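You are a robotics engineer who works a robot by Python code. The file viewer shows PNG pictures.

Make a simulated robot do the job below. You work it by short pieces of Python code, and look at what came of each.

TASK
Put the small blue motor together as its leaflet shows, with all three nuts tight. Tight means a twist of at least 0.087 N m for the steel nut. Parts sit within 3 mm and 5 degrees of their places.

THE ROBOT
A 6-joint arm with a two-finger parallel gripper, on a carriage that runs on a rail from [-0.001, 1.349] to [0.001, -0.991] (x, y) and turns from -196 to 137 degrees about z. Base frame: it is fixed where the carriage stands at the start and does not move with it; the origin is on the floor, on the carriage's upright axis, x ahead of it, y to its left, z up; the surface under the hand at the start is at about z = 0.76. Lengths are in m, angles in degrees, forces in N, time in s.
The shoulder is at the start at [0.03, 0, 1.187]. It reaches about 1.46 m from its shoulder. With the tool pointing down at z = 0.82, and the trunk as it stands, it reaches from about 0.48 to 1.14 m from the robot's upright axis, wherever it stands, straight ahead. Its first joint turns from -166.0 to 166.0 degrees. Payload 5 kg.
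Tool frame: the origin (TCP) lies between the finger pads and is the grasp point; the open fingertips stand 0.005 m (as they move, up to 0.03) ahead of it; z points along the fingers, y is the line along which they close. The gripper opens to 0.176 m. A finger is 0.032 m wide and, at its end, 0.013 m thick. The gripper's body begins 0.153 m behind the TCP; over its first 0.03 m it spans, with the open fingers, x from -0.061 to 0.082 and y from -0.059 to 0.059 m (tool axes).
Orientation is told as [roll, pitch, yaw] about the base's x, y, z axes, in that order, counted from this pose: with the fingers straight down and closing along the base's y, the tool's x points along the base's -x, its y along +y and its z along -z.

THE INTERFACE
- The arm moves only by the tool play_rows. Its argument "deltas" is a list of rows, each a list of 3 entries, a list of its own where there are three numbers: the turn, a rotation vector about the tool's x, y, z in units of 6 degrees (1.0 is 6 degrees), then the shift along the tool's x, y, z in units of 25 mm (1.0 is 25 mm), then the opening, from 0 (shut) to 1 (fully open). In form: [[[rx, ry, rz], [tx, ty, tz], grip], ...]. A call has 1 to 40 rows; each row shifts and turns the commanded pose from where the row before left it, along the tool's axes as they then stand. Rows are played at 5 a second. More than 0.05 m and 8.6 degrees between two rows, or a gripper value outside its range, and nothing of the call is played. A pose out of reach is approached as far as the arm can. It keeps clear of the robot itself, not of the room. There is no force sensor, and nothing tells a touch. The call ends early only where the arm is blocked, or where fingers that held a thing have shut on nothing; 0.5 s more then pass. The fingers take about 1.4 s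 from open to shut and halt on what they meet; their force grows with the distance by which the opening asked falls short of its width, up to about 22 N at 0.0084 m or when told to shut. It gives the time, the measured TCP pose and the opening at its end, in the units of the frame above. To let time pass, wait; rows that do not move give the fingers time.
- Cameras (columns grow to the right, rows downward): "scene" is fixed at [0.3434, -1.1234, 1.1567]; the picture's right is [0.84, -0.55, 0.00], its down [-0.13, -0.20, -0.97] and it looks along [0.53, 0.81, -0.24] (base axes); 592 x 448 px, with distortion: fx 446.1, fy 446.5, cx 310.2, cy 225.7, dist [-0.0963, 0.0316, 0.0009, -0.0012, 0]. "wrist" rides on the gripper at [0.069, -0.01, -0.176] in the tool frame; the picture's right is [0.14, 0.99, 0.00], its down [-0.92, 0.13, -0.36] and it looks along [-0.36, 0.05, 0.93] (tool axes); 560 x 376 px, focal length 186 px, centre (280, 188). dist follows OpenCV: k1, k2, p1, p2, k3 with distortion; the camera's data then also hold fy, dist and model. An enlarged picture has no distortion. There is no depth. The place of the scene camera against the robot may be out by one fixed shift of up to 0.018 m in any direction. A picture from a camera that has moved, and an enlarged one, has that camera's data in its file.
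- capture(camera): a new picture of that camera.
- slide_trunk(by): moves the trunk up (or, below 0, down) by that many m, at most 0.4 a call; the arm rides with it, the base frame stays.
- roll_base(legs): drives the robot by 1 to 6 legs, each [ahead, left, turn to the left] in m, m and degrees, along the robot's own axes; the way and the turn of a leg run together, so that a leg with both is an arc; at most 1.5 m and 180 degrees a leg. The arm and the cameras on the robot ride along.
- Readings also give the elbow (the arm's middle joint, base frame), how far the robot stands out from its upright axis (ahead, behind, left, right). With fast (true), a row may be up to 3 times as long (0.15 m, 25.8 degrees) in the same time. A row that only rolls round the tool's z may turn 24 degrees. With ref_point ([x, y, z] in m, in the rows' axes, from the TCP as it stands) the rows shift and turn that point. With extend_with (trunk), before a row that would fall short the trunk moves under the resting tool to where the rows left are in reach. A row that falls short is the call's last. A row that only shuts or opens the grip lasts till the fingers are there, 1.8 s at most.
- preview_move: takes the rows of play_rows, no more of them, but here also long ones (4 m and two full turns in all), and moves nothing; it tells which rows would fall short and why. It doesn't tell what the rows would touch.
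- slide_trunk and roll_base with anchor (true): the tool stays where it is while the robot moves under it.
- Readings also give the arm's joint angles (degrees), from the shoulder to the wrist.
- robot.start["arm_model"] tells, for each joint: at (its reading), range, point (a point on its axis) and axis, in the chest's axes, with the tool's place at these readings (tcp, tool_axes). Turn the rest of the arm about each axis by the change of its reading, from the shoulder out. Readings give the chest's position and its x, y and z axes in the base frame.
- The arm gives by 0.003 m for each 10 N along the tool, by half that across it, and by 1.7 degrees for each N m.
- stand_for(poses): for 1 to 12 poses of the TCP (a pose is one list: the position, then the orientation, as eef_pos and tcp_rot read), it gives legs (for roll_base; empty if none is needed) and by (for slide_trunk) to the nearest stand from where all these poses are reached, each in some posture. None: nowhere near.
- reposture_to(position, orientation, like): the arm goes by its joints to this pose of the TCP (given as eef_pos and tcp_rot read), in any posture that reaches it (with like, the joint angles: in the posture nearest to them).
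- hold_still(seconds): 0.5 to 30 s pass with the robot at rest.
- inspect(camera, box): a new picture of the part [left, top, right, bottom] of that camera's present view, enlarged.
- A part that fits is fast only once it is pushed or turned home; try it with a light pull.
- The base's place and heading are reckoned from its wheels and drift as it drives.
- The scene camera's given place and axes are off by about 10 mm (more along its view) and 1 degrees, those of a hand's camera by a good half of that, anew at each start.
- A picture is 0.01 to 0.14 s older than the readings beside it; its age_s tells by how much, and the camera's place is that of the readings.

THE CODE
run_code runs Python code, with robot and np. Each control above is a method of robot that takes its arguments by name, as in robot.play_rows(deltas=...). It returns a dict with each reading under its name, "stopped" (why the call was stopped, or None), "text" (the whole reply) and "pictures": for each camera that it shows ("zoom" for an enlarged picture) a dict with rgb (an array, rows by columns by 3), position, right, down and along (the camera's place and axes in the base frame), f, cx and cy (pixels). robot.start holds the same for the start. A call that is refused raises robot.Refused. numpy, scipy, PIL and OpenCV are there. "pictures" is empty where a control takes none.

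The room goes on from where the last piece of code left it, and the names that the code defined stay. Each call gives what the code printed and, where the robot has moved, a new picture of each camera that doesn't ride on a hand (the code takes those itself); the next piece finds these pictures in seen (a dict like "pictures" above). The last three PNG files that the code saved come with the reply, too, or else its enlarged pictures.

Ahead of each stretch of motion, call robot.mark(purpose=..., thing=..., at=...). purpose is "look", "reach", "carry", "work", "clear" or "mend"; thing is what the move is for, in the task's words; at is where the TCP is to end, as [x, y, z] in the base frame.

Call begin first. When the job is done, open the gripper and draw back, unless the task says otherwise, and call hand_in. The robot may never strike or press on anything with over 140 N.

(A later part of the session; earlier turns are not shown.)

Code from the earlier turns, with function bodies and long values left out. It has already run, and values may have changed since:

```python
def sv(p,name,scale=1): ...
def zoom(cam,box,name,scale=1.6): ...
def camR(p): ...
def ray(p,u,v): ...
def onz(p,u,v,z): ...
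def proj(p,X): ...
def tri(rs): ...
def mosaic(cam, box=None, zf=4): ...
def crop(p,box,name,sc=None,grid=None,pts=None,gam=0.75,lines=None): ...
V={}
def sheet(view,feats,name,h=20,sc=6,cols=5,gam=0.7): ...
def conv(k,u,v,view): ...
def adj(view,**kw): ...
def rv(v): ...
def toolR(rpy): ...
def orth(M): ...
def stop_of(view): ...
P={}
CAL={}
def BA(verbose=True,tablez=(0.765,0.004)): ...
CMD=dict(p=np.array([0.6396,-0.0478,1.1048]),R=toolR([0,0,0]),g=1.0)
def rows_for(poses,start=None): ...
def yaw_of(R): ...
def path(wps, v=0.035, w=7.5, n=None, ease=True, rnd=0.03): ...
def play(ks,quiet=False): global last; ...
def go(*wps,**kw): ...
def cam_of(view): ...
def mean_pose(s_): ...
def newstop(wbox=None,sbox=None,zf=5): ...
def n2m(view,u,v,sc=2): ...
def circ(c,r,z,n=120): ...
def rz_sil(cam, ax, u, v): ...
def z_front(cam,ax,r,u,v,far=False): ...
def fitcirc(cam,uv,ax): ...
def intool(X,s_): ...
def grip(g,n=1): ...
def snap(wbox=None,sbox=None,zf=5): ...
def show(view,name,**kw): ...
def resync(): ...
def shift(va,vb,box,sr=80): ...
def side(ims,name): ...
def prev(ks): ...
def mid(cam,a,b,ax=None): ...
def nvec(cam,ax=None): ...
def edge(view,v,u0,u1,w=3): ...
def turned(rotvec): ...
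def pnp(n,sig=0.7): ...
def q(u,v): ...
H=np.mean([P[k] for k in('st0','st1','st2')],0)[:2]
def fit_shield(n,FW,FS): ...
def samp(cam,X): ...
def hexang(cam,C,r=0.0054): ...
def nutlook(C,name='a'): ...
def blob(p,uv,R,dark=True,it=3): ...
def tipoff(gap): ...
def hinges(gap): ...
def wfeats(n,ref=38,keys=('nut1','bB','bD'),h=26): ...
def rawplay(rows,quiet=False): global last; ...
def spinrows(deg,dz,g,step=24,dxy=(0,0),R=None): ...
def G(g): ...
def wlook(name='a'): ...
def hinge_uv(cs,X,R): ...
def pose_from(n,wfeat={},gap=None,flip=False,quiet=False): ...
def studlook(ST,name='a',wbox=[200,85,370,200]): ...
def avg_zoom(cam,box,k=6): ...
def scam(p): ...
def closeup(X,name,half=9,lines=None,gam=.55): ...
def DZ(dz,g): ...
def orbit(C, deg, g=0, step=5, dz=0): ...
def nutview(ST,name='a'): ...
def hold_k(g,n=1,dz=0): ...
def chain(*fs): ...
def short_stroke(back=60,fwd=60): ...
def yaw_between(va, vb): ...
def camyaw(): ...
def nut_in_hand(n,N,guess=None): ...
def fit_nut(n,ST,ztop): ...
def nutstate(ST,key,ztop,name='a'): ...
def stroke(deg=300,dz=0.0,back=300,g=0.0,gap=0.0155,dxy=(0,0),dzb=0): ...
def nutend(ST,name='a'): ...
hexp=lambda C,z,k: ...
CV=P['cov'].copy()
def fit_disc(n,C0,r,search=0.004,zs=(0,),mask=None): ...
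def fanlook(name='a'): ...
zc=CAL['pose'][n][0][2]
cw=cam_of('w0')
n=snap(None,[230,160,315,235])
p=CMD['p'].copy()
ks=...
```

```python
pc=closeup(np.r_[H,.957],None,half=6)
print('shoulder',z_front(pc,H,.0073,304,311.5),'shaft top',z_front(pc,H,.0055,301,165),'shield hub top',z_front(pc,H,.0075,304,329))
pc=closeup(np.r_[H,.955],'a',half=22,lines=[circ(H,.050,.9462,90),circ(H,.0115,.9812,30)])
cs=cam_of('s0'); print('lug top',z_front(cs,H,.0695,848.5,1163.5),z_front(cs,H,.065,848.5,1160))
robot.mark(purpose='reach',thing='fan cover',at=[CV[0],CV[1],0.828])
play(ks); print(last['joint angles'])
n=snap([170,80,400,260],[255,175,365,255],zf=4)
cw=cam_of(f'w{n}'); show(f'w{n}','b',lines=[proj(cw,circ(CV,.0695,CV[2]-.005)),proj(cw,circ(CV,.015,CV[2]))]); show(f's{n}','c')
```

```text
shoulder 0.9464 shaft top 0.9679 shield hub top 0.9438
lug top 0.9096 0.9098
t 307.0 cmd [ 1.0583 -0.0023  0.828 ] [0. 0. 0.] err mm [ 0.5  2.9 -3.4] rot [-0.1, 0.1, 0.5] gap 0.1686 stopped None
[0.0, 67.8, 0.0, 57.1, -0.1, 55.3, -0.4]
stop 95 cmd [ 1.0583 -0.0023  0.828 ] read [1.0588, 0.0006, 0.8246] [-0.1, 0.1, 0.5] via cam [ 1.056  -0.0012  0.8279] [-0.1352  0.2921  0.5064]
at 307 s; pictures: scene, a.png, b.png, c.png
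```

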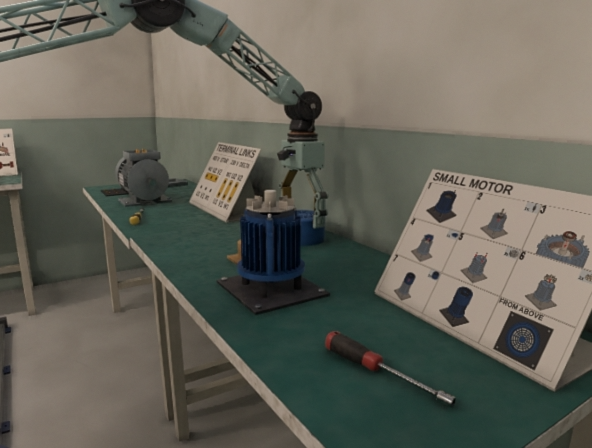

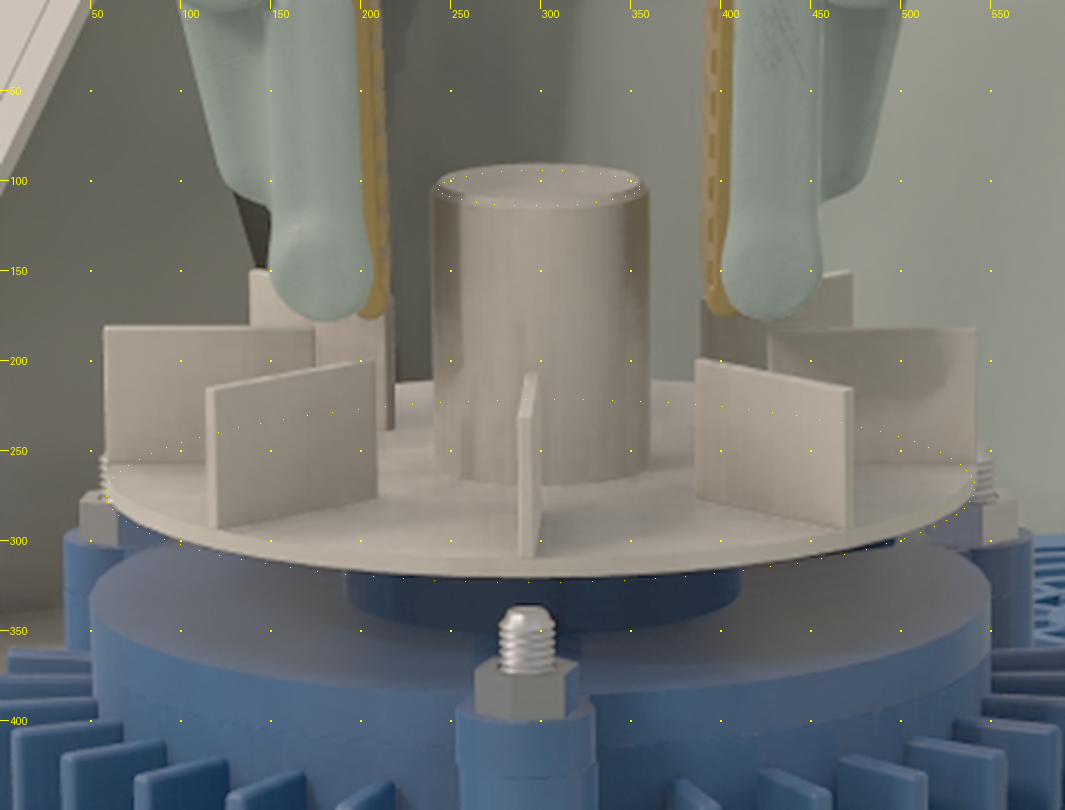

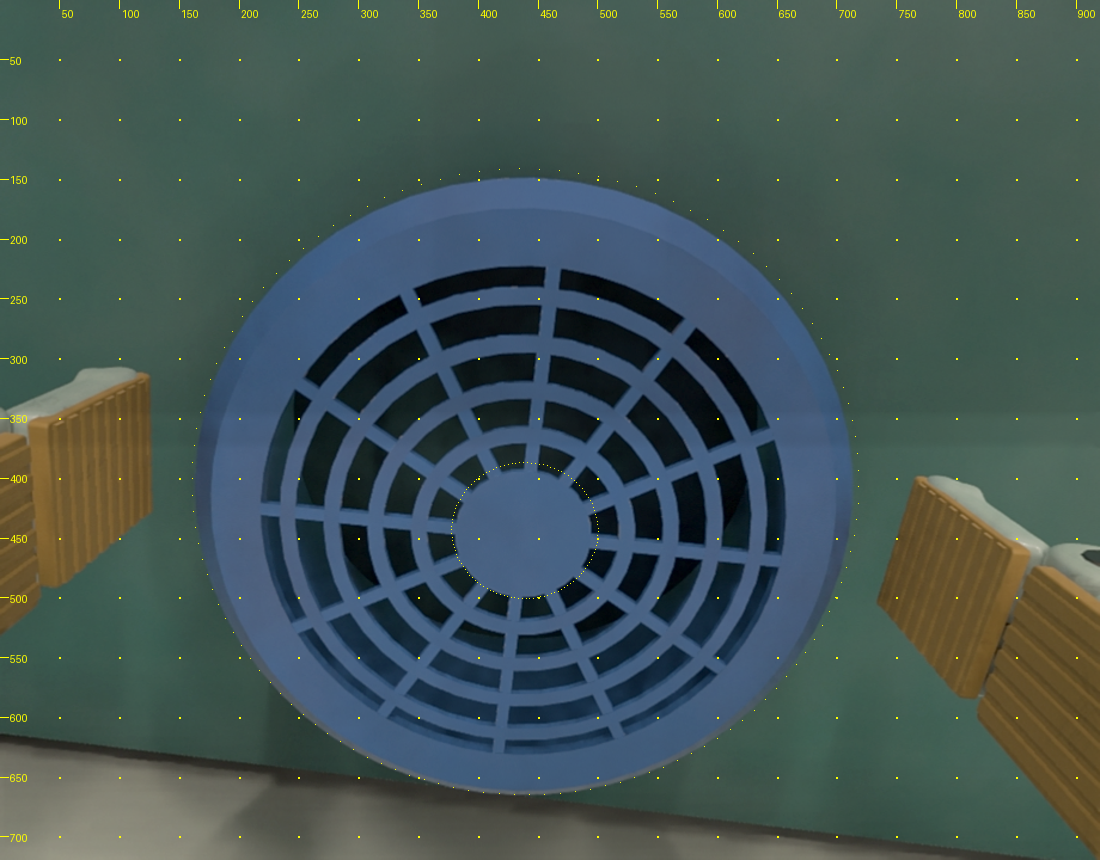

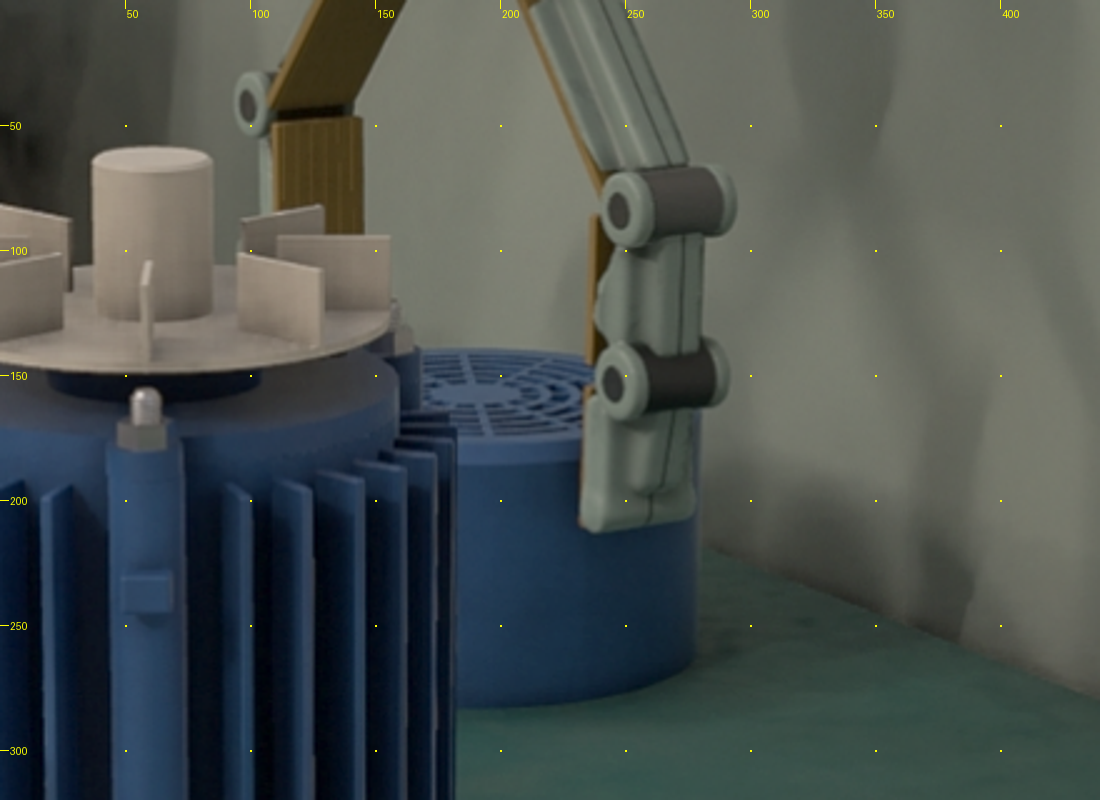

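```python
grip(0)
n1=snap([170,80,400,260],[255,175,365,255],zf=4)
robot.mark(purpose='carry',thing='fan cover',at=[H[0],H[1],0.976])
go((CMD['p']+[0,0,0.012],None,0),n=3)
n2=snap([170,80,400,260],[255,175,365,255],zf=4)
print('in hand',shift(f'w{n1}',f'w{n2}',[300,300,580,580],20),'cover',shift(f's{n1}',f's{n2}',[185,145,228,190],30))
cw=cam_of(f'w{n1}'); b=fit_disc(n1,CV,np.arange(.050,.056,.0004)); print(b,intool(b[1],n1)); CT=intool(b[1],n1); CR=b[2]
show(f'w{n1}','a',lines=[proj(cw,circ(b[1],b[2],b[1][2]))]); show(f's{n2}','b')
```

```text
t 308.3 cmd [ 1.0583 -0.0023  0.828 ] [0. 0. 0.] err mm [ 0.5  2.7 -3.5] rot [-0.1, 0.1, 0.5] gap 0.1379 stopped None
stop 96 cmd [ 1.0583 -0.0023  0.828 ] read [1.0588, 0.0004, 0.8245] [-0.1, 0.1, 0.5] via cam [ 1.056  -0.0016  0.8278] [-0.1844  0.2918  0.4995]
t 309.4 cmd [ 1.0583 -0.0023  0.84  ] [0. 0. 0.] err mm [-1.2  1.8 -1.9] rot [-0.1, 0.2, 0.5] gap 0.1379 stopped None
stop 97 cmd [ 1.0583 -0.0023  0.84  ] read [1.0571, -0.0005, 0.8381] [-0.1, 0.2, 0.5] via cam [ 1.0562 -0.0018  0.8398] [-0.179   0.2464  0.5843]
in hand [ 0.0047 -0.0116  0.9815] cover [  0.451  -15.5643   0.9184]
Traceback (most recent call last):
  File "code105", line 8, in <module>
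    cw=cam_of(f'w{n1}'); b=fit_disc(n1,CV,np.arange(.050,.056,.0004)); print(b,intool(b[1],n1)); CT=intool(b[1],n1); CR=b[2]
                           ~~~~~~~~^^^^^^^^^^^^^^^^^^^^^^^^^^^^^^^^^^
  File "code99", line 9, in fit_disc
    cw=cam_of(f'w{n}'); im=gaussian_filter(np.log(cw['rgb'].astype(float)+8),(0.8,0.8,0)); t,R=CAL['pose'][n]
                                                                                               ~~~~~~~~~~~^^^
KeyError: 96
at 309 s; pictures: scene, 853_zoom.png, 854_zoom.png, 855_zoom.png
```

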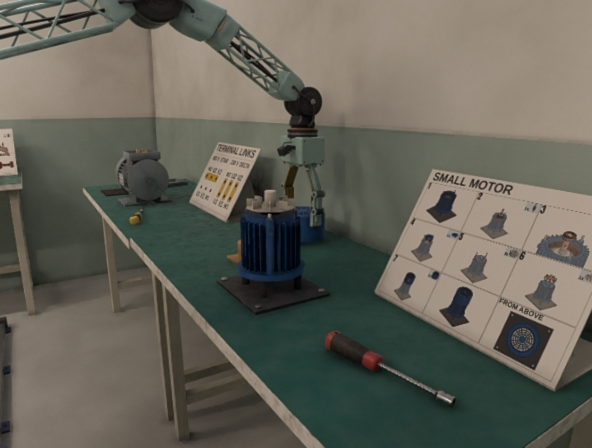

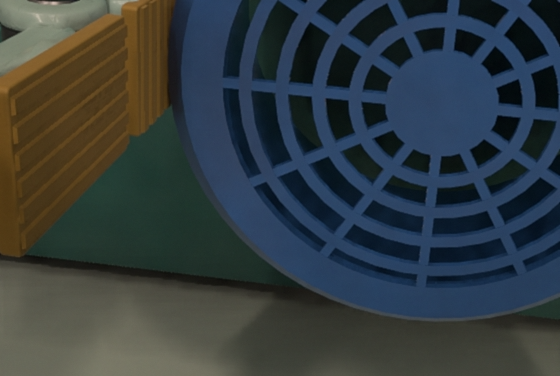

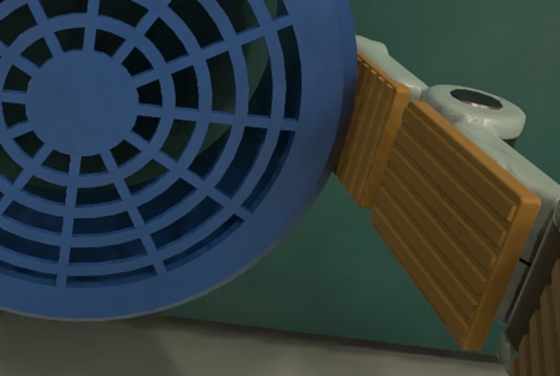

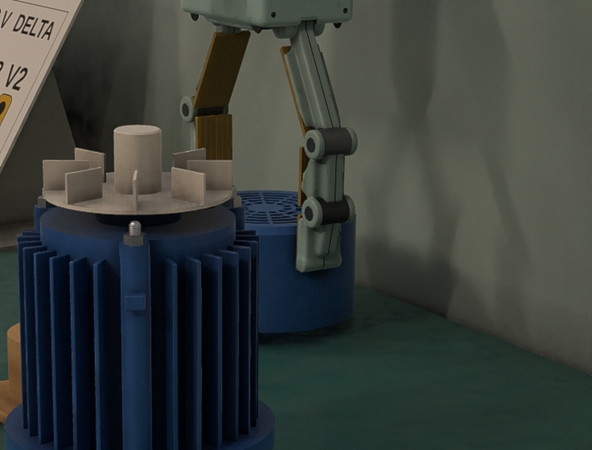

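```python
CAL['pose'][96]=mean_pose(96)
b=fit_disc(96,CV,np.arange(.050,.056,.0004)); CT=intool(b[1],96); CR=b[2]; print(b,CT)
o=(toolR([0,0,0])@CT)[:2]; T=H-o-[0,0.0008]
p=CMD['p'].copy()
go(([p[0]-0.01,p[1]-0.01,0.93],0,0),([T[0]+0.12,T[1]+0.13,1.075],0,0),([T[0],T[1],1.075],0,0),([T[0],T[1],1.019],0,0),rnd=0.025,v=0.028)
n=snap([150,70,420,270],[225,150,320,250],zf=4)
cs=cam_of(f's{n}'); cw=cam_of(f'w{n}'); t,R=mean_pose(n); C=t+R@CT; print(C)
show(f'w{n}','a',pts=[proj(cw,P[k]) for k in('bA','bB','bC','bD','st0','st1','st2')]); closeup(np.r_[H,.975],'b',half=34,lines=[circ(H,.069,C[2]-.08,90),circ(H,.069,C[2]-.005,90)]);
```

```text
(np.float64(0.7419745680919931), array([ 1.0599, -0.0009,  0.8397]), np.float64(0.05)) [-0.0016 -0.0003 -0.0138]
t 314.4 cmd [ 0.7883 -0.3011  1.019 ] [0. 0. 0.] err mm [ 0.5  0.3 -1.7] rot [-0.1, 0.1, 0.5] gap 0.1379 stopped None
stop 98 cmd [ 0.7883 -0.3011  1.019 ] read [0.7888, -0.3008, 1.0173] [-0.1, 0.1, 0.5] via cam [ 0.7859 -0.3012  1.0188] [-0.1036  0.1977  0.5358]
[ 0.7899 -0.3012  1.0318]
at 314 s; pictures: scene, a.png, b.png
```

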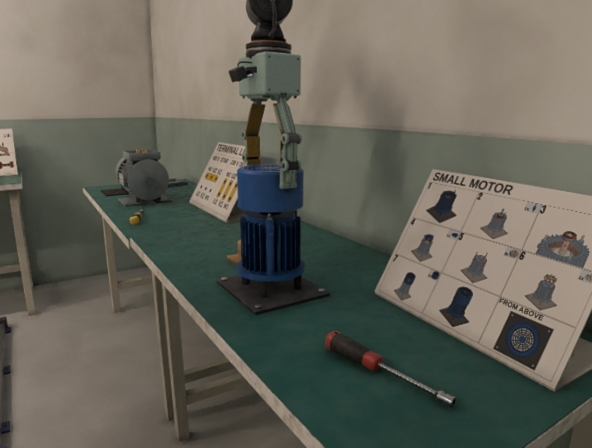

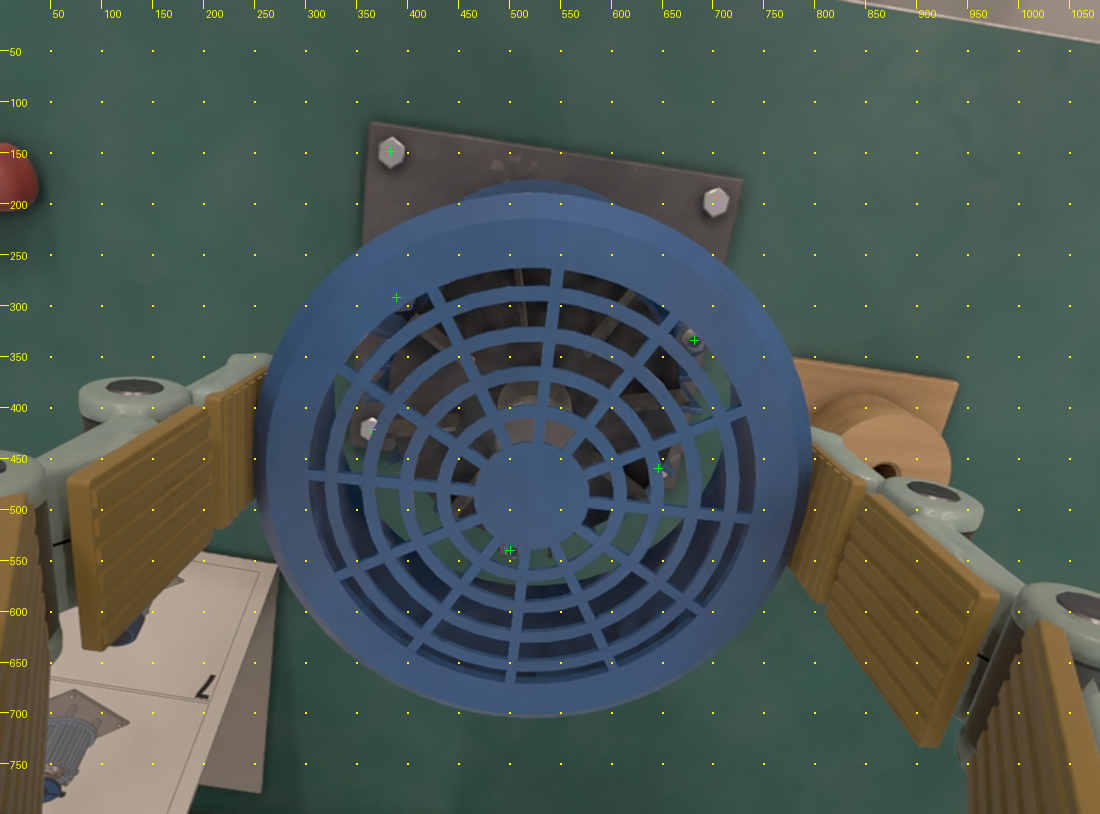

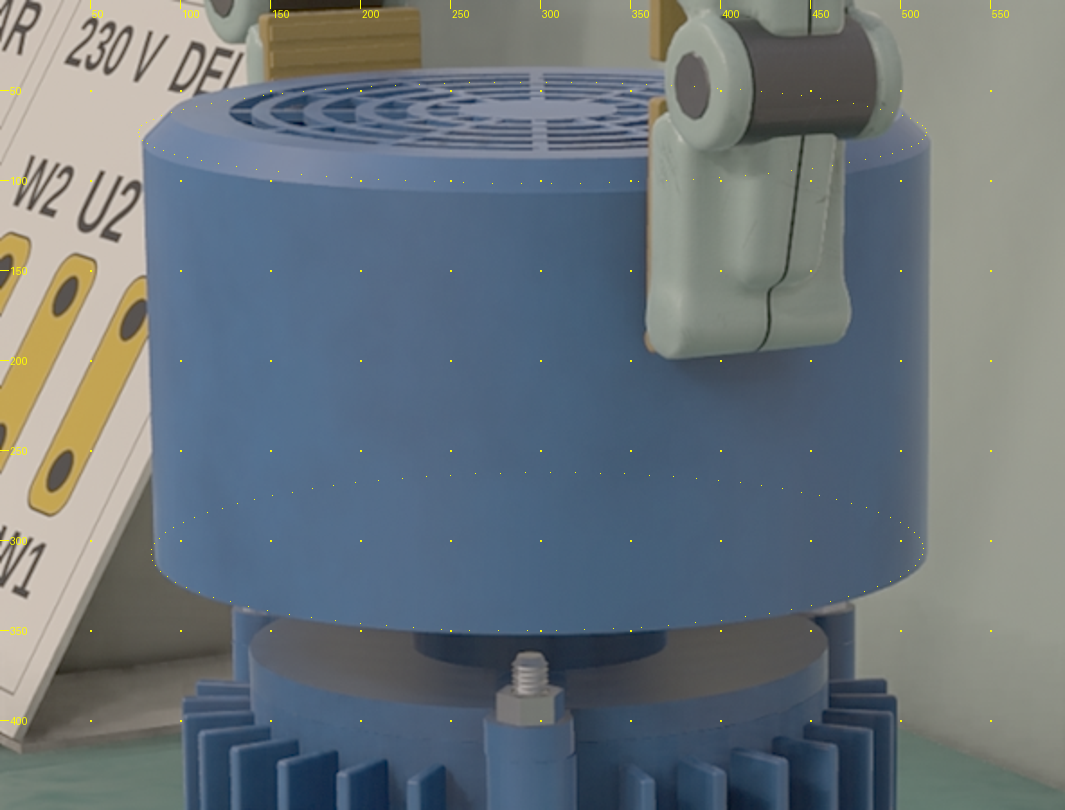

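```python
print(CMD)
print(last['text'])
r=closeup(np.r_[H,.95],'a',half=40,lines=[circ(H,.069,.9097,90)])
```

```text
{'p': array([ 0.7883, -0.3011,  1.019 ]), 'R': array([[-1.,  0.,  0.],
       [ 0.,  1.,  0.],
       [ 0.,  0., -1.]]), 'g': np.float64(0.0), 'rpy': array([0., 0., 0.])}
t: 314.4
eef_pos: [0.7888, -0.3008, 1.0173]
tcp_rot: [-0.1, 0.1, 0.5]
finger_gap: 0.1379
joint angles: [21.6, 40.3, 0.0, 95.1, -0.2, 44.7, -21.8]
elbow: [0.4523, -0.1656, 1.6532]
joints allow a turn about the tool's z of: [190.0, -150.0]
trunk travel left (down, up): [-0.154, 0.196]
robot x, y, heading: [0.0003, 0.001, -0.1]
stands out: [0.859, 0.247, 1.579, 1.221]
chest position: [-0.0011, 0.0004, 1.1875]
chest axes: [[1.0, 0.0, -0.0001], [0.0, 1.0, 0.0], [0.0001, 0.0, 1.0]]
at 314 s; pictures: a.png
```

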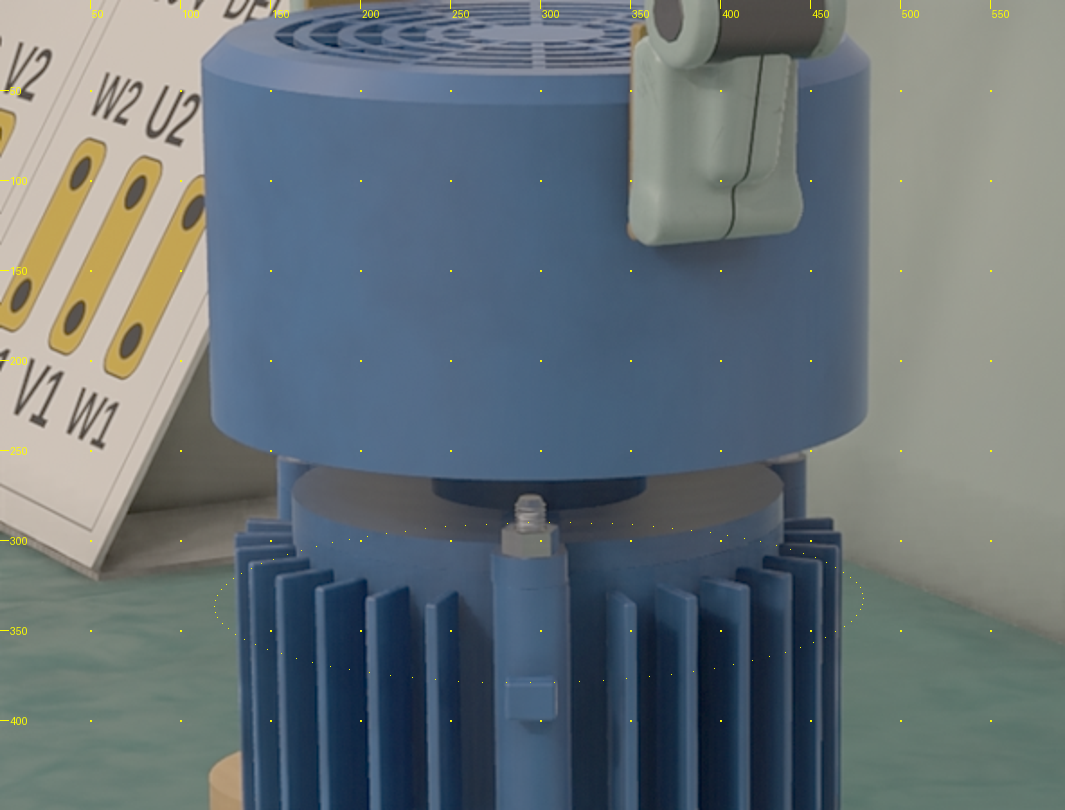

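```python
tgt=CMD['p']+[0,0.0004,-0.040]
robot.mark(purpose='carry',thing='fan cover',at=tgt.tolist())
go((tgt,None,0),v=0.006)
print(last['text'])
r=closeup(np.r_[H,.94],'a',half=40,lines=[circ(H,.069,.9097,90)])
```

```text
t 316.7 cmd [ 0.7883 -0.3007  0.979 ] [0. 0. 0.] err mm [ 1.1 -0.3 -0.6] rot [0.3, 0.3, 0.4] gap 0.1379 stopped None
t: 316.7
eef_pos: [0.7894, -0.301, 0.9784]
tcp_rot: [0.3, 0.3, 0.4]
finger_gap: 0.1379
joint angles: [21.6, 42.7, 0.0, 95.8, 0.0, 41.9, -22.1]
elbow: [0.4689, -0.1751, 1.6373]
joints allow a turn about the tool's z of: [190.0, -150.0]
trunk travel left (down, up): [-0.154, 0.196]
robot x, y, heading: [0.0003, 0.001, -0.1]
stands out: [0.86, 0.247, 1.579, 1.221]
chest position: [-0.0012, 0.0005, 1.1875]
chest axes: [[1.0, 0.0001, 0.0], [-0.0001, 1.0, -0.0001], [0.0, 0.0001, 1.0]]
at 317 s; pictures: scene, a.png
```

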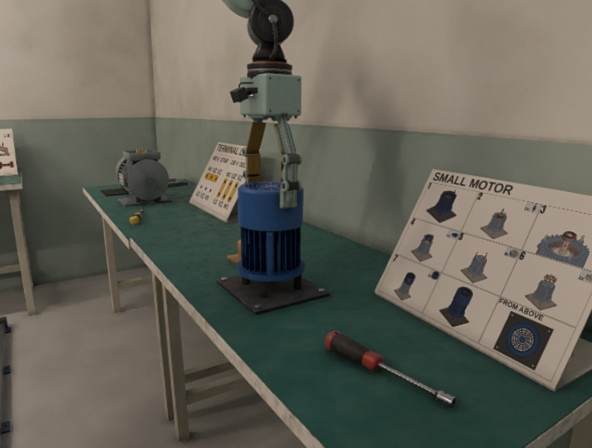

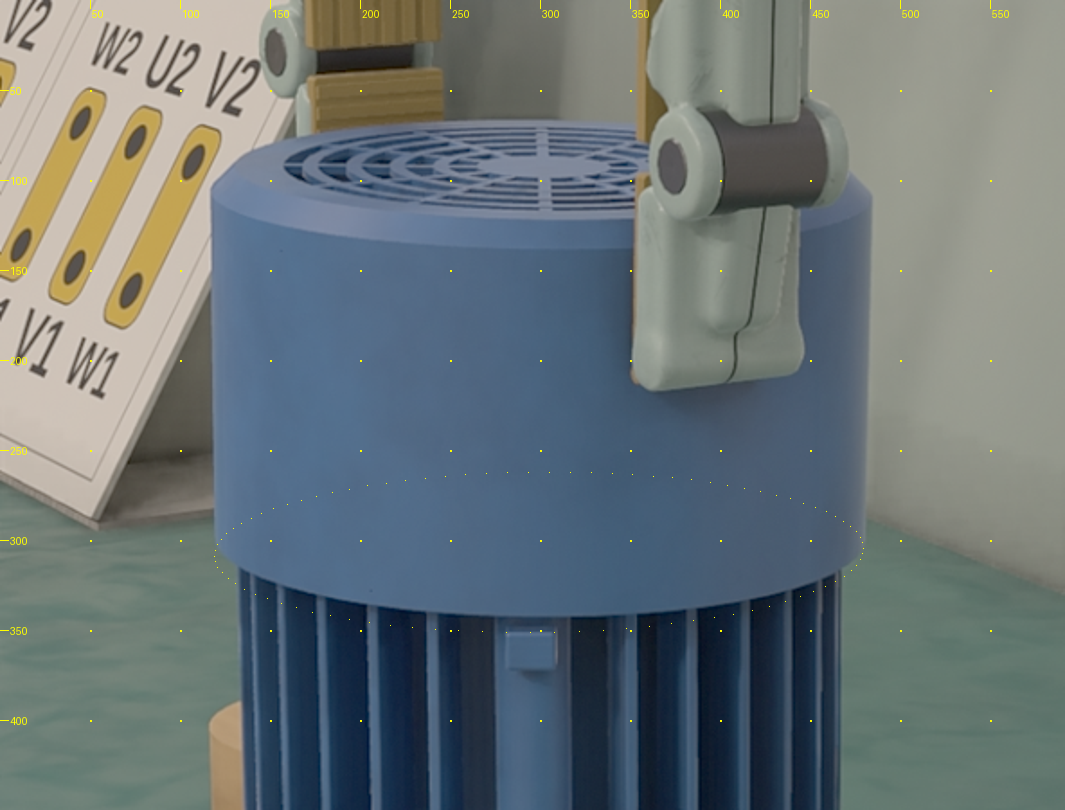

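```python
V['cov0']=r
tgt=CMD['p']+[0,0,-0.009]
robot.mark(purpose='work',thing='fan cover',at=tgt.tolist())
go((tgt,None,0),v=0.002)
r=closeup(np.r_[H,.94],'a',half=40,lines=[circ(H,.069,.9097,90)]); V['cov1']=r
print(shift('cov0','cov1',(160,70,340,125),30), shift('cov0','cov1',(350,150,450,222),30))
```

```text
t 318.6 cmd [ 0.7883 -0.3007  0.97  ] [0. 0. 0.] err mm [1.  1.  4.6] rot [0.0, 0.2, 0.3] gap 0.1379 stopped None
Traceback (most recent call last):
  File "code109", line 6, in <module>
    print(shift('cov0','cov1',(160,70,340,125),30), shift('cov0','cov1',(350,150,450,222),30))
          ~~~~~^^^^^^^^^^^^^^^^^^^^^^^^^^^^^^^^^^^
  File "code24", line 7, in shift
    l,t,r_,b=box; A=cv2.cvtColor(V[va]['rgb'],cv2.COLOR_RGB2GRAY).astype(np.float32); B=cv2.cvtColor(V[vb]['rgb'],cv2.COLOR_RGB2GRAY).astype(np.float32)
                    ~~~~~~~~~~~~^^^^^^^^^^^^^^^^^^^^^^^^^^^^^^^^^
cv2.error: OpenCV(4.12.0) /io/opencv/modules/imgproc/src/color.simd_helpers.hpp:94: error: (-2:Unspecified error) in function 'cv::impl::{anonymous}::CvtHelper<VScn, VDcn, VDepth, sizePolicy>::CvtHelper(cv::InputArray, cv::OutputArray, int) [with VScn = cv::impl::{anonymous}::Set<3, 4>; VDcn = cv::impl::{anonymous}::Set<1>; VDepth = cv::impl::{anonymous}::Set<0, 2, 5>; cv::impl::{anonymous}::SizePolicy sizePolicy = cv::impl::<unnamed>::NONE; cv::InputArray = const cv::_InputArray&; cv::OutputArray = const cv::_OutputArray&]'
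> Unsupported depth of input image:
>     'VDepth::contains(depth)'
> where
>     'depth' is 6 (CV_64F)
at 319 s; pictures: scene, a.png
```

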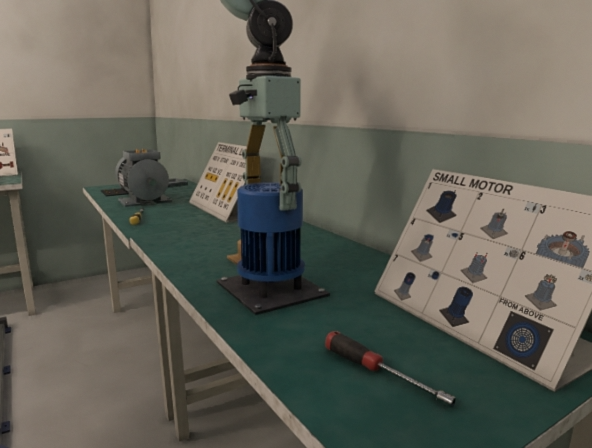

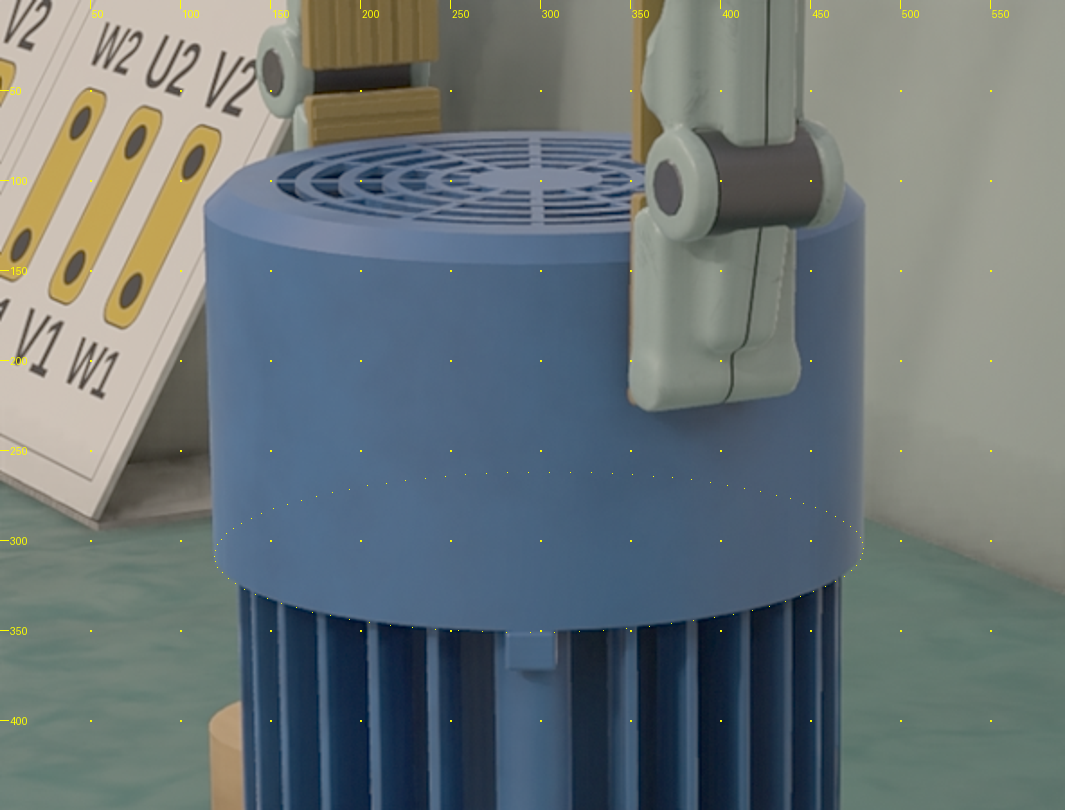

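```python
def u8(n):
    V[n]=dict(V[n]); V[n]['rgb']=np.asarray(V[n]['rgb']).astype(np.float32)
u8('cov0');u8('cov1')
print(shift('cov0','cov1',(160,70,340,125),30), shift('cov0','cov1',(350,150,450,222),30))
tgt=np.r_[CMD['p'][:2],0.9777]
robot.mark(purpose='work',thing='fan cover',at=tgt.tolist())
go((tgt,None,0),v=0.002)
r=closeup(np.r_[H,.94],'a',half=40,lines=[circ(H,.069,.9097,90)]); V['cov2']=r; u8('cov2')
print(shift('cov1','cov2',(160,70,340,125),30), shift('cov1','cov2',(350,160,450,232),30), shift('cov1','cov2',(160,325,270,352),30))
```

```text
[-4.5388  7.7557  0.7099] [-1.9591 11.1675  0.9961]
t 319.8 cmd [ 0.7883 -0.3007  0.9777] [0. 0. 0.] err mm [ 1.   1.  -3.2] rot [0.0, 0.2, 0.3] gap 0.1379 stopped None
[ 0.0484 -0.0072  0.9963] [0.2518 1.4126 0.9938] [0.0042 0.0166 0.9997]
at 320 s; pictures: scene, a.png
```

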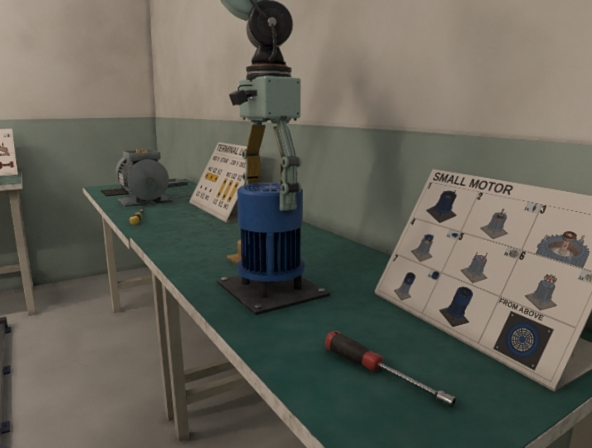

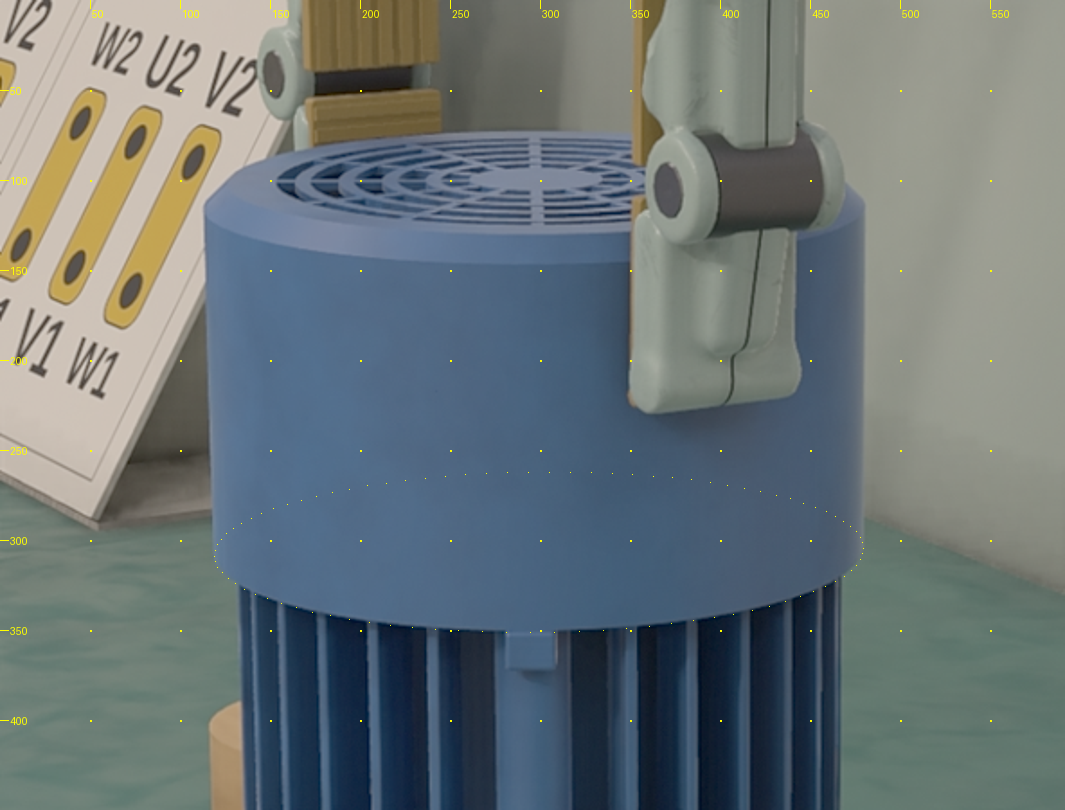

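```python
from PIL import Image
def sv(box,name,cam='scene',sc=1.8,gam=.6):
    p=avg_zoom(cam,box); a=np.asarray(p['rgb']).astype(np.float32)
    a=(255*(a/255)**gam).clip(0,255).astype(np.uint8)
    Image.fromarray(a).resize((int(a.shape[1]*sc),int(a.shape[0]*sc)),Image.LANCZOS).save(name+'.png'); return p
sv([370,165,592,395],'a')
sv([425,275,565,381],'b')
w=robot.capture(camera='wrist')['pictures']['wrist']
Image.fromarray(w['rgb']).resize((1120,752),Image.LANCZOS).save('c.png')
```

```text
at 320 s; pictures: a.png, b.png, c.png
```

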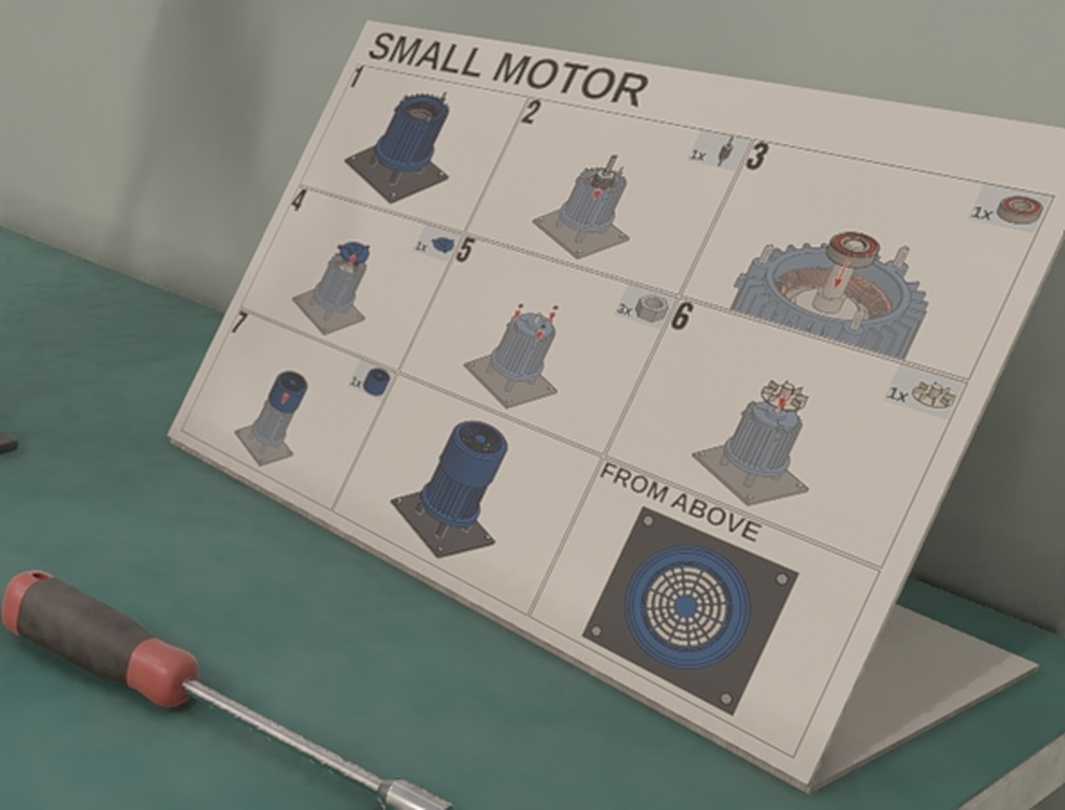

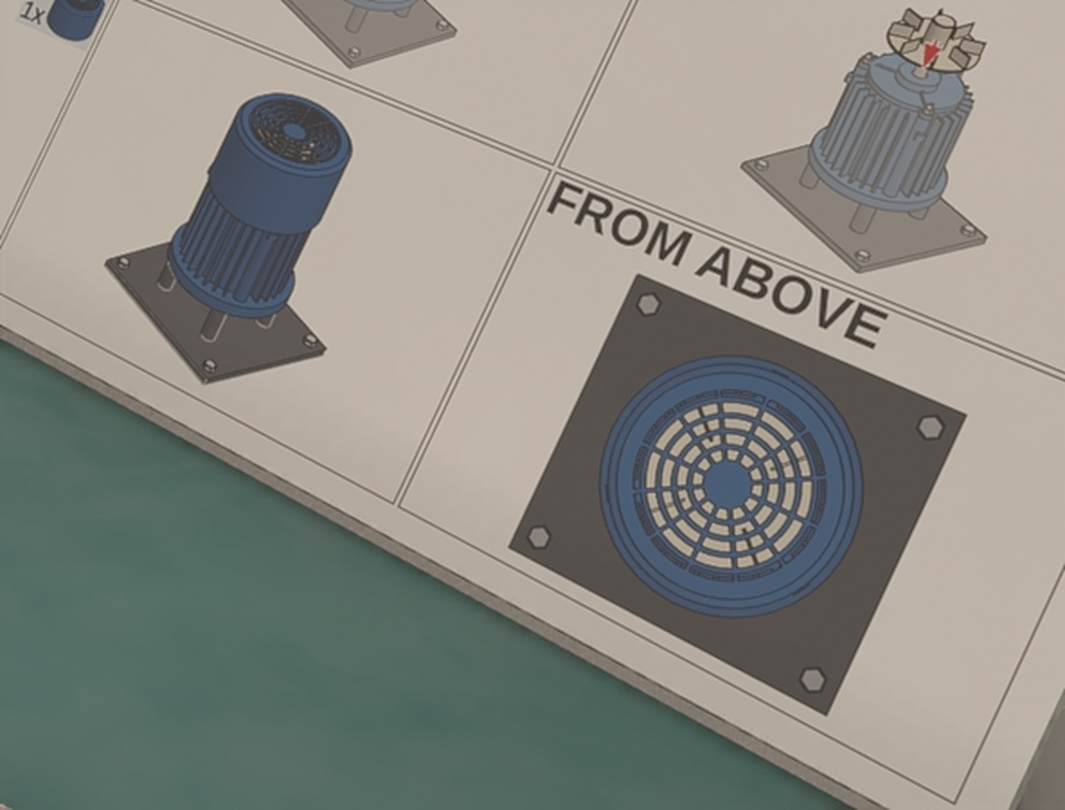

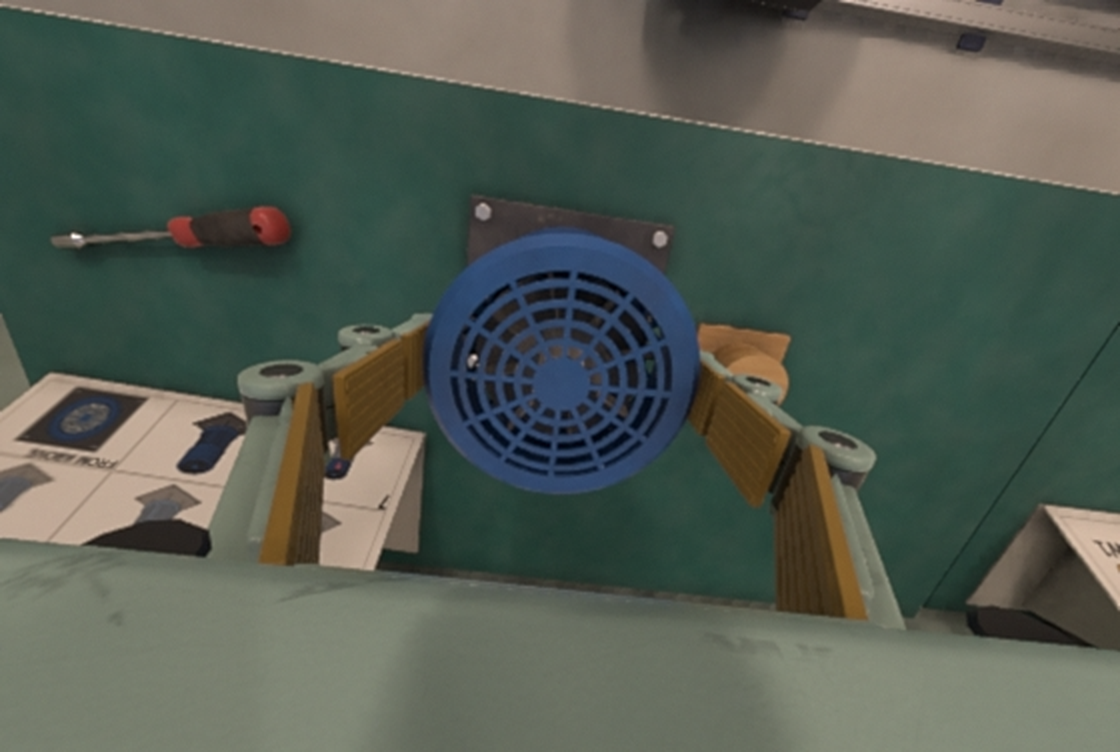

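```python
end=np.array([0.72,-0.3007,1.13])
robot.mark(purpose='clear',thing='fan cover',at=end.tolist())
grip(0.168)
go((np.r_[CMD['p'][:2],1.06],None,0.168),(end,None,0.168),v=0.025)
print(last['text'])
r=closeup(np.r_[H,.94],'a',half=40,lines=[circ(H,.069,.9097,90)]); V['cov3']=r; u8('cov3')
print(shift('cov2','cov3',(160,85,340,125),30), shift('cov2','cov3',(160,325,270,352),30))
w=robot.capture(camera='wrist')['pictures']['wrist']
Image.fromarray(w['rgb']).resize((1120,752),Image.LANCZOS).save('c.png')
sv([180,170,380,322],'b')
```

```text
t 320.6 cmd [ 0.7883 -0.3007  0.9777] [0. 0. 0.] err mm [0.8 0.4 0.1] rot [0.0, 0.1, 0.3] gap 0.1685 stopped None
t 323.1 cmd [ 0.72   -0.3007  1.13  ] [0. 0. 0.] err mm [ 1.4 -1.  -1.7] rot [0.0, 0.0, 0.4] gap 0.1685 stopped None
t: 323.1
eef_pos: [0.7214, -0.3017, 1.1283]
tcp_rot: [0.0, 0.0, 0.4]
finger_gap: 0.1685
joint angles: [23.6, 30.0, 0.0, 99.8, 0.0, 50.3, -24.0]
elbow: [0.3641, -0.1469, 1.7289]
joints allow a turn about the tool's z of: [190.0, -140.0]
trunk travel left (down, up): [-0.154, 0.196]
robot x, y, heading: [0.0003, 0.001, -0.1]
stands out: [0.79, 0.247, 1.579, 1.221]
chest position: [-0.001, 0.0004, 1.1875]
chest axes: [[1.0, 0.0, -0.0002], [0.0, 1.0, 0.0], [0.0002, 0.0, 1.0]]
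[ 0.0437 -0.0037  0.9554] [-0.001   0.025   0.9995]
at 323 s; pictures: scene, a.png, c.png, b.png
```

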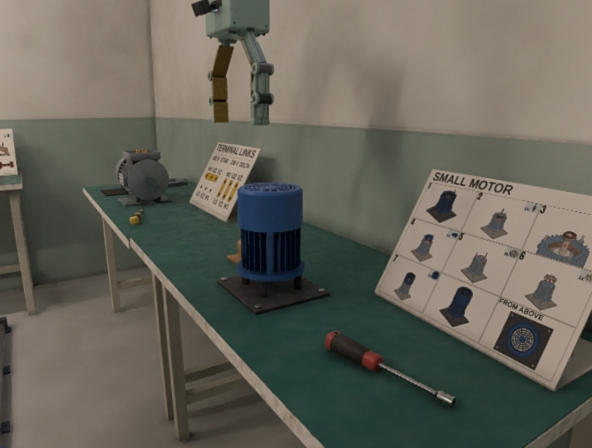

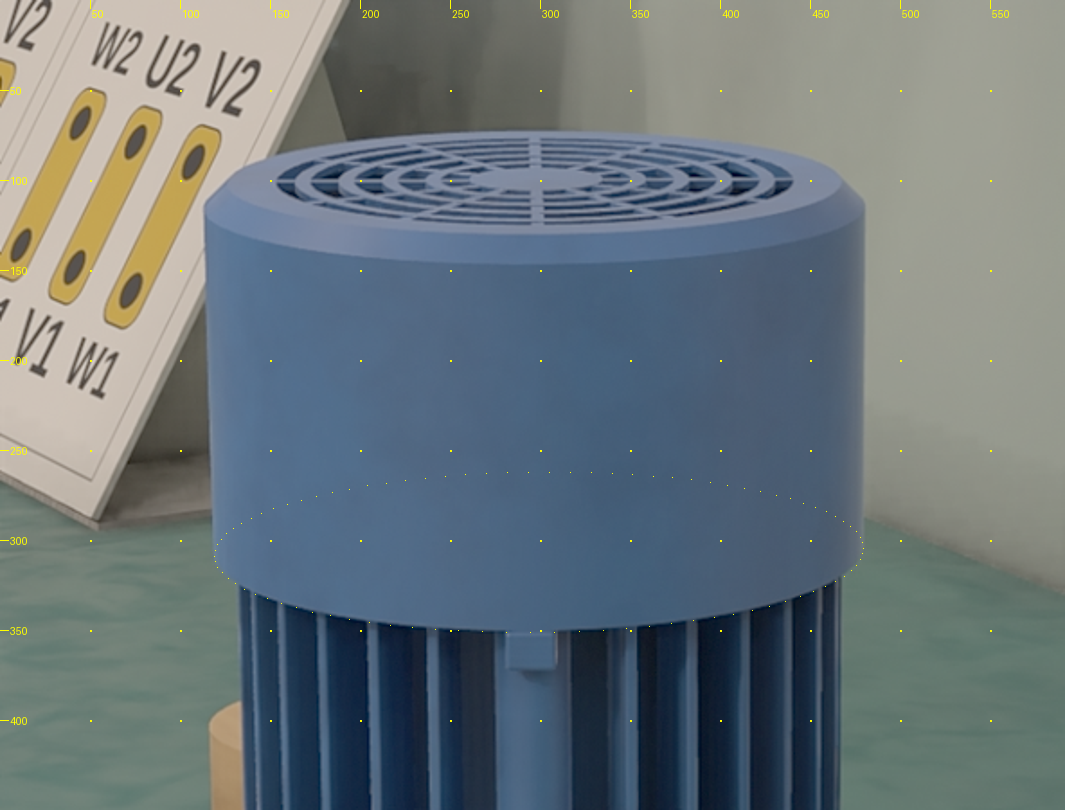

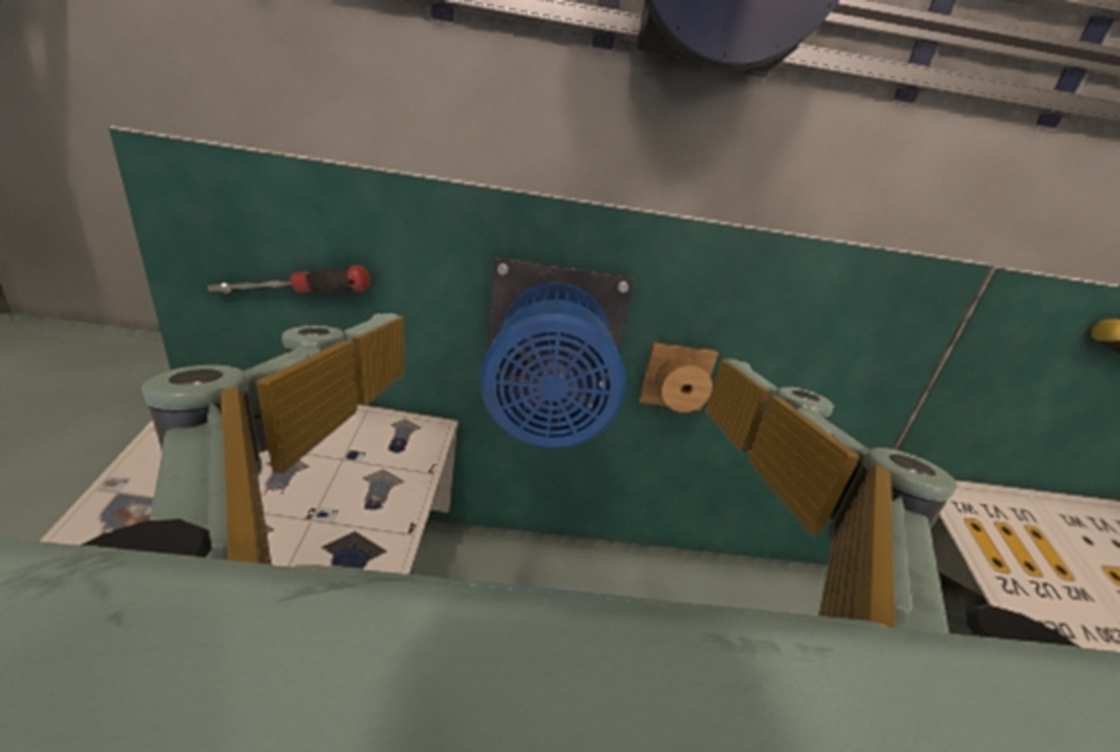

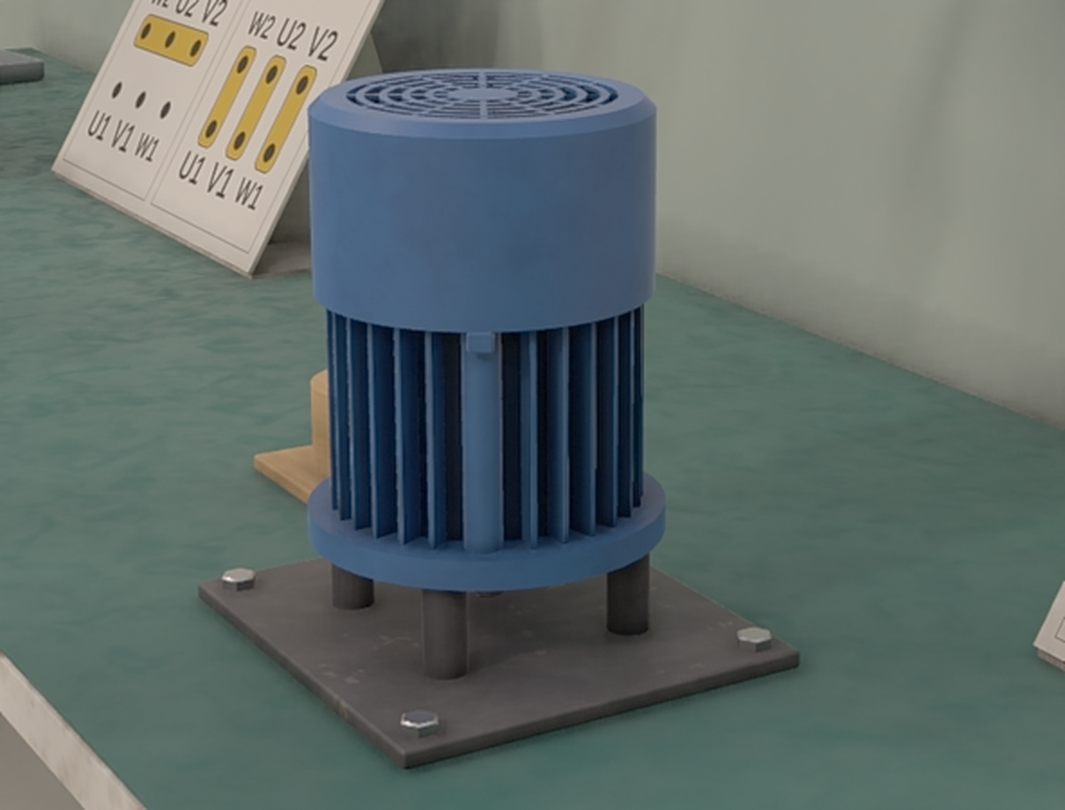

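```python
a=robot.start['pictures']['scene']['rgb']; b=robot.capture(camera='scene')['pictures']['scene']['rgb']
Image.fromarray(np.vstack([a[130:440,60:592],b[130:440,60:592]])).resize((1064,1240),Image.LANCZOS).save('a.png')
Image.fromarray(np.asarray(V['s0']['rgb']).astype(np.uint8)[850:1650,300:1300]).save('b.png')
```

```text
at 323 s; pictures: a.png, b.png
```

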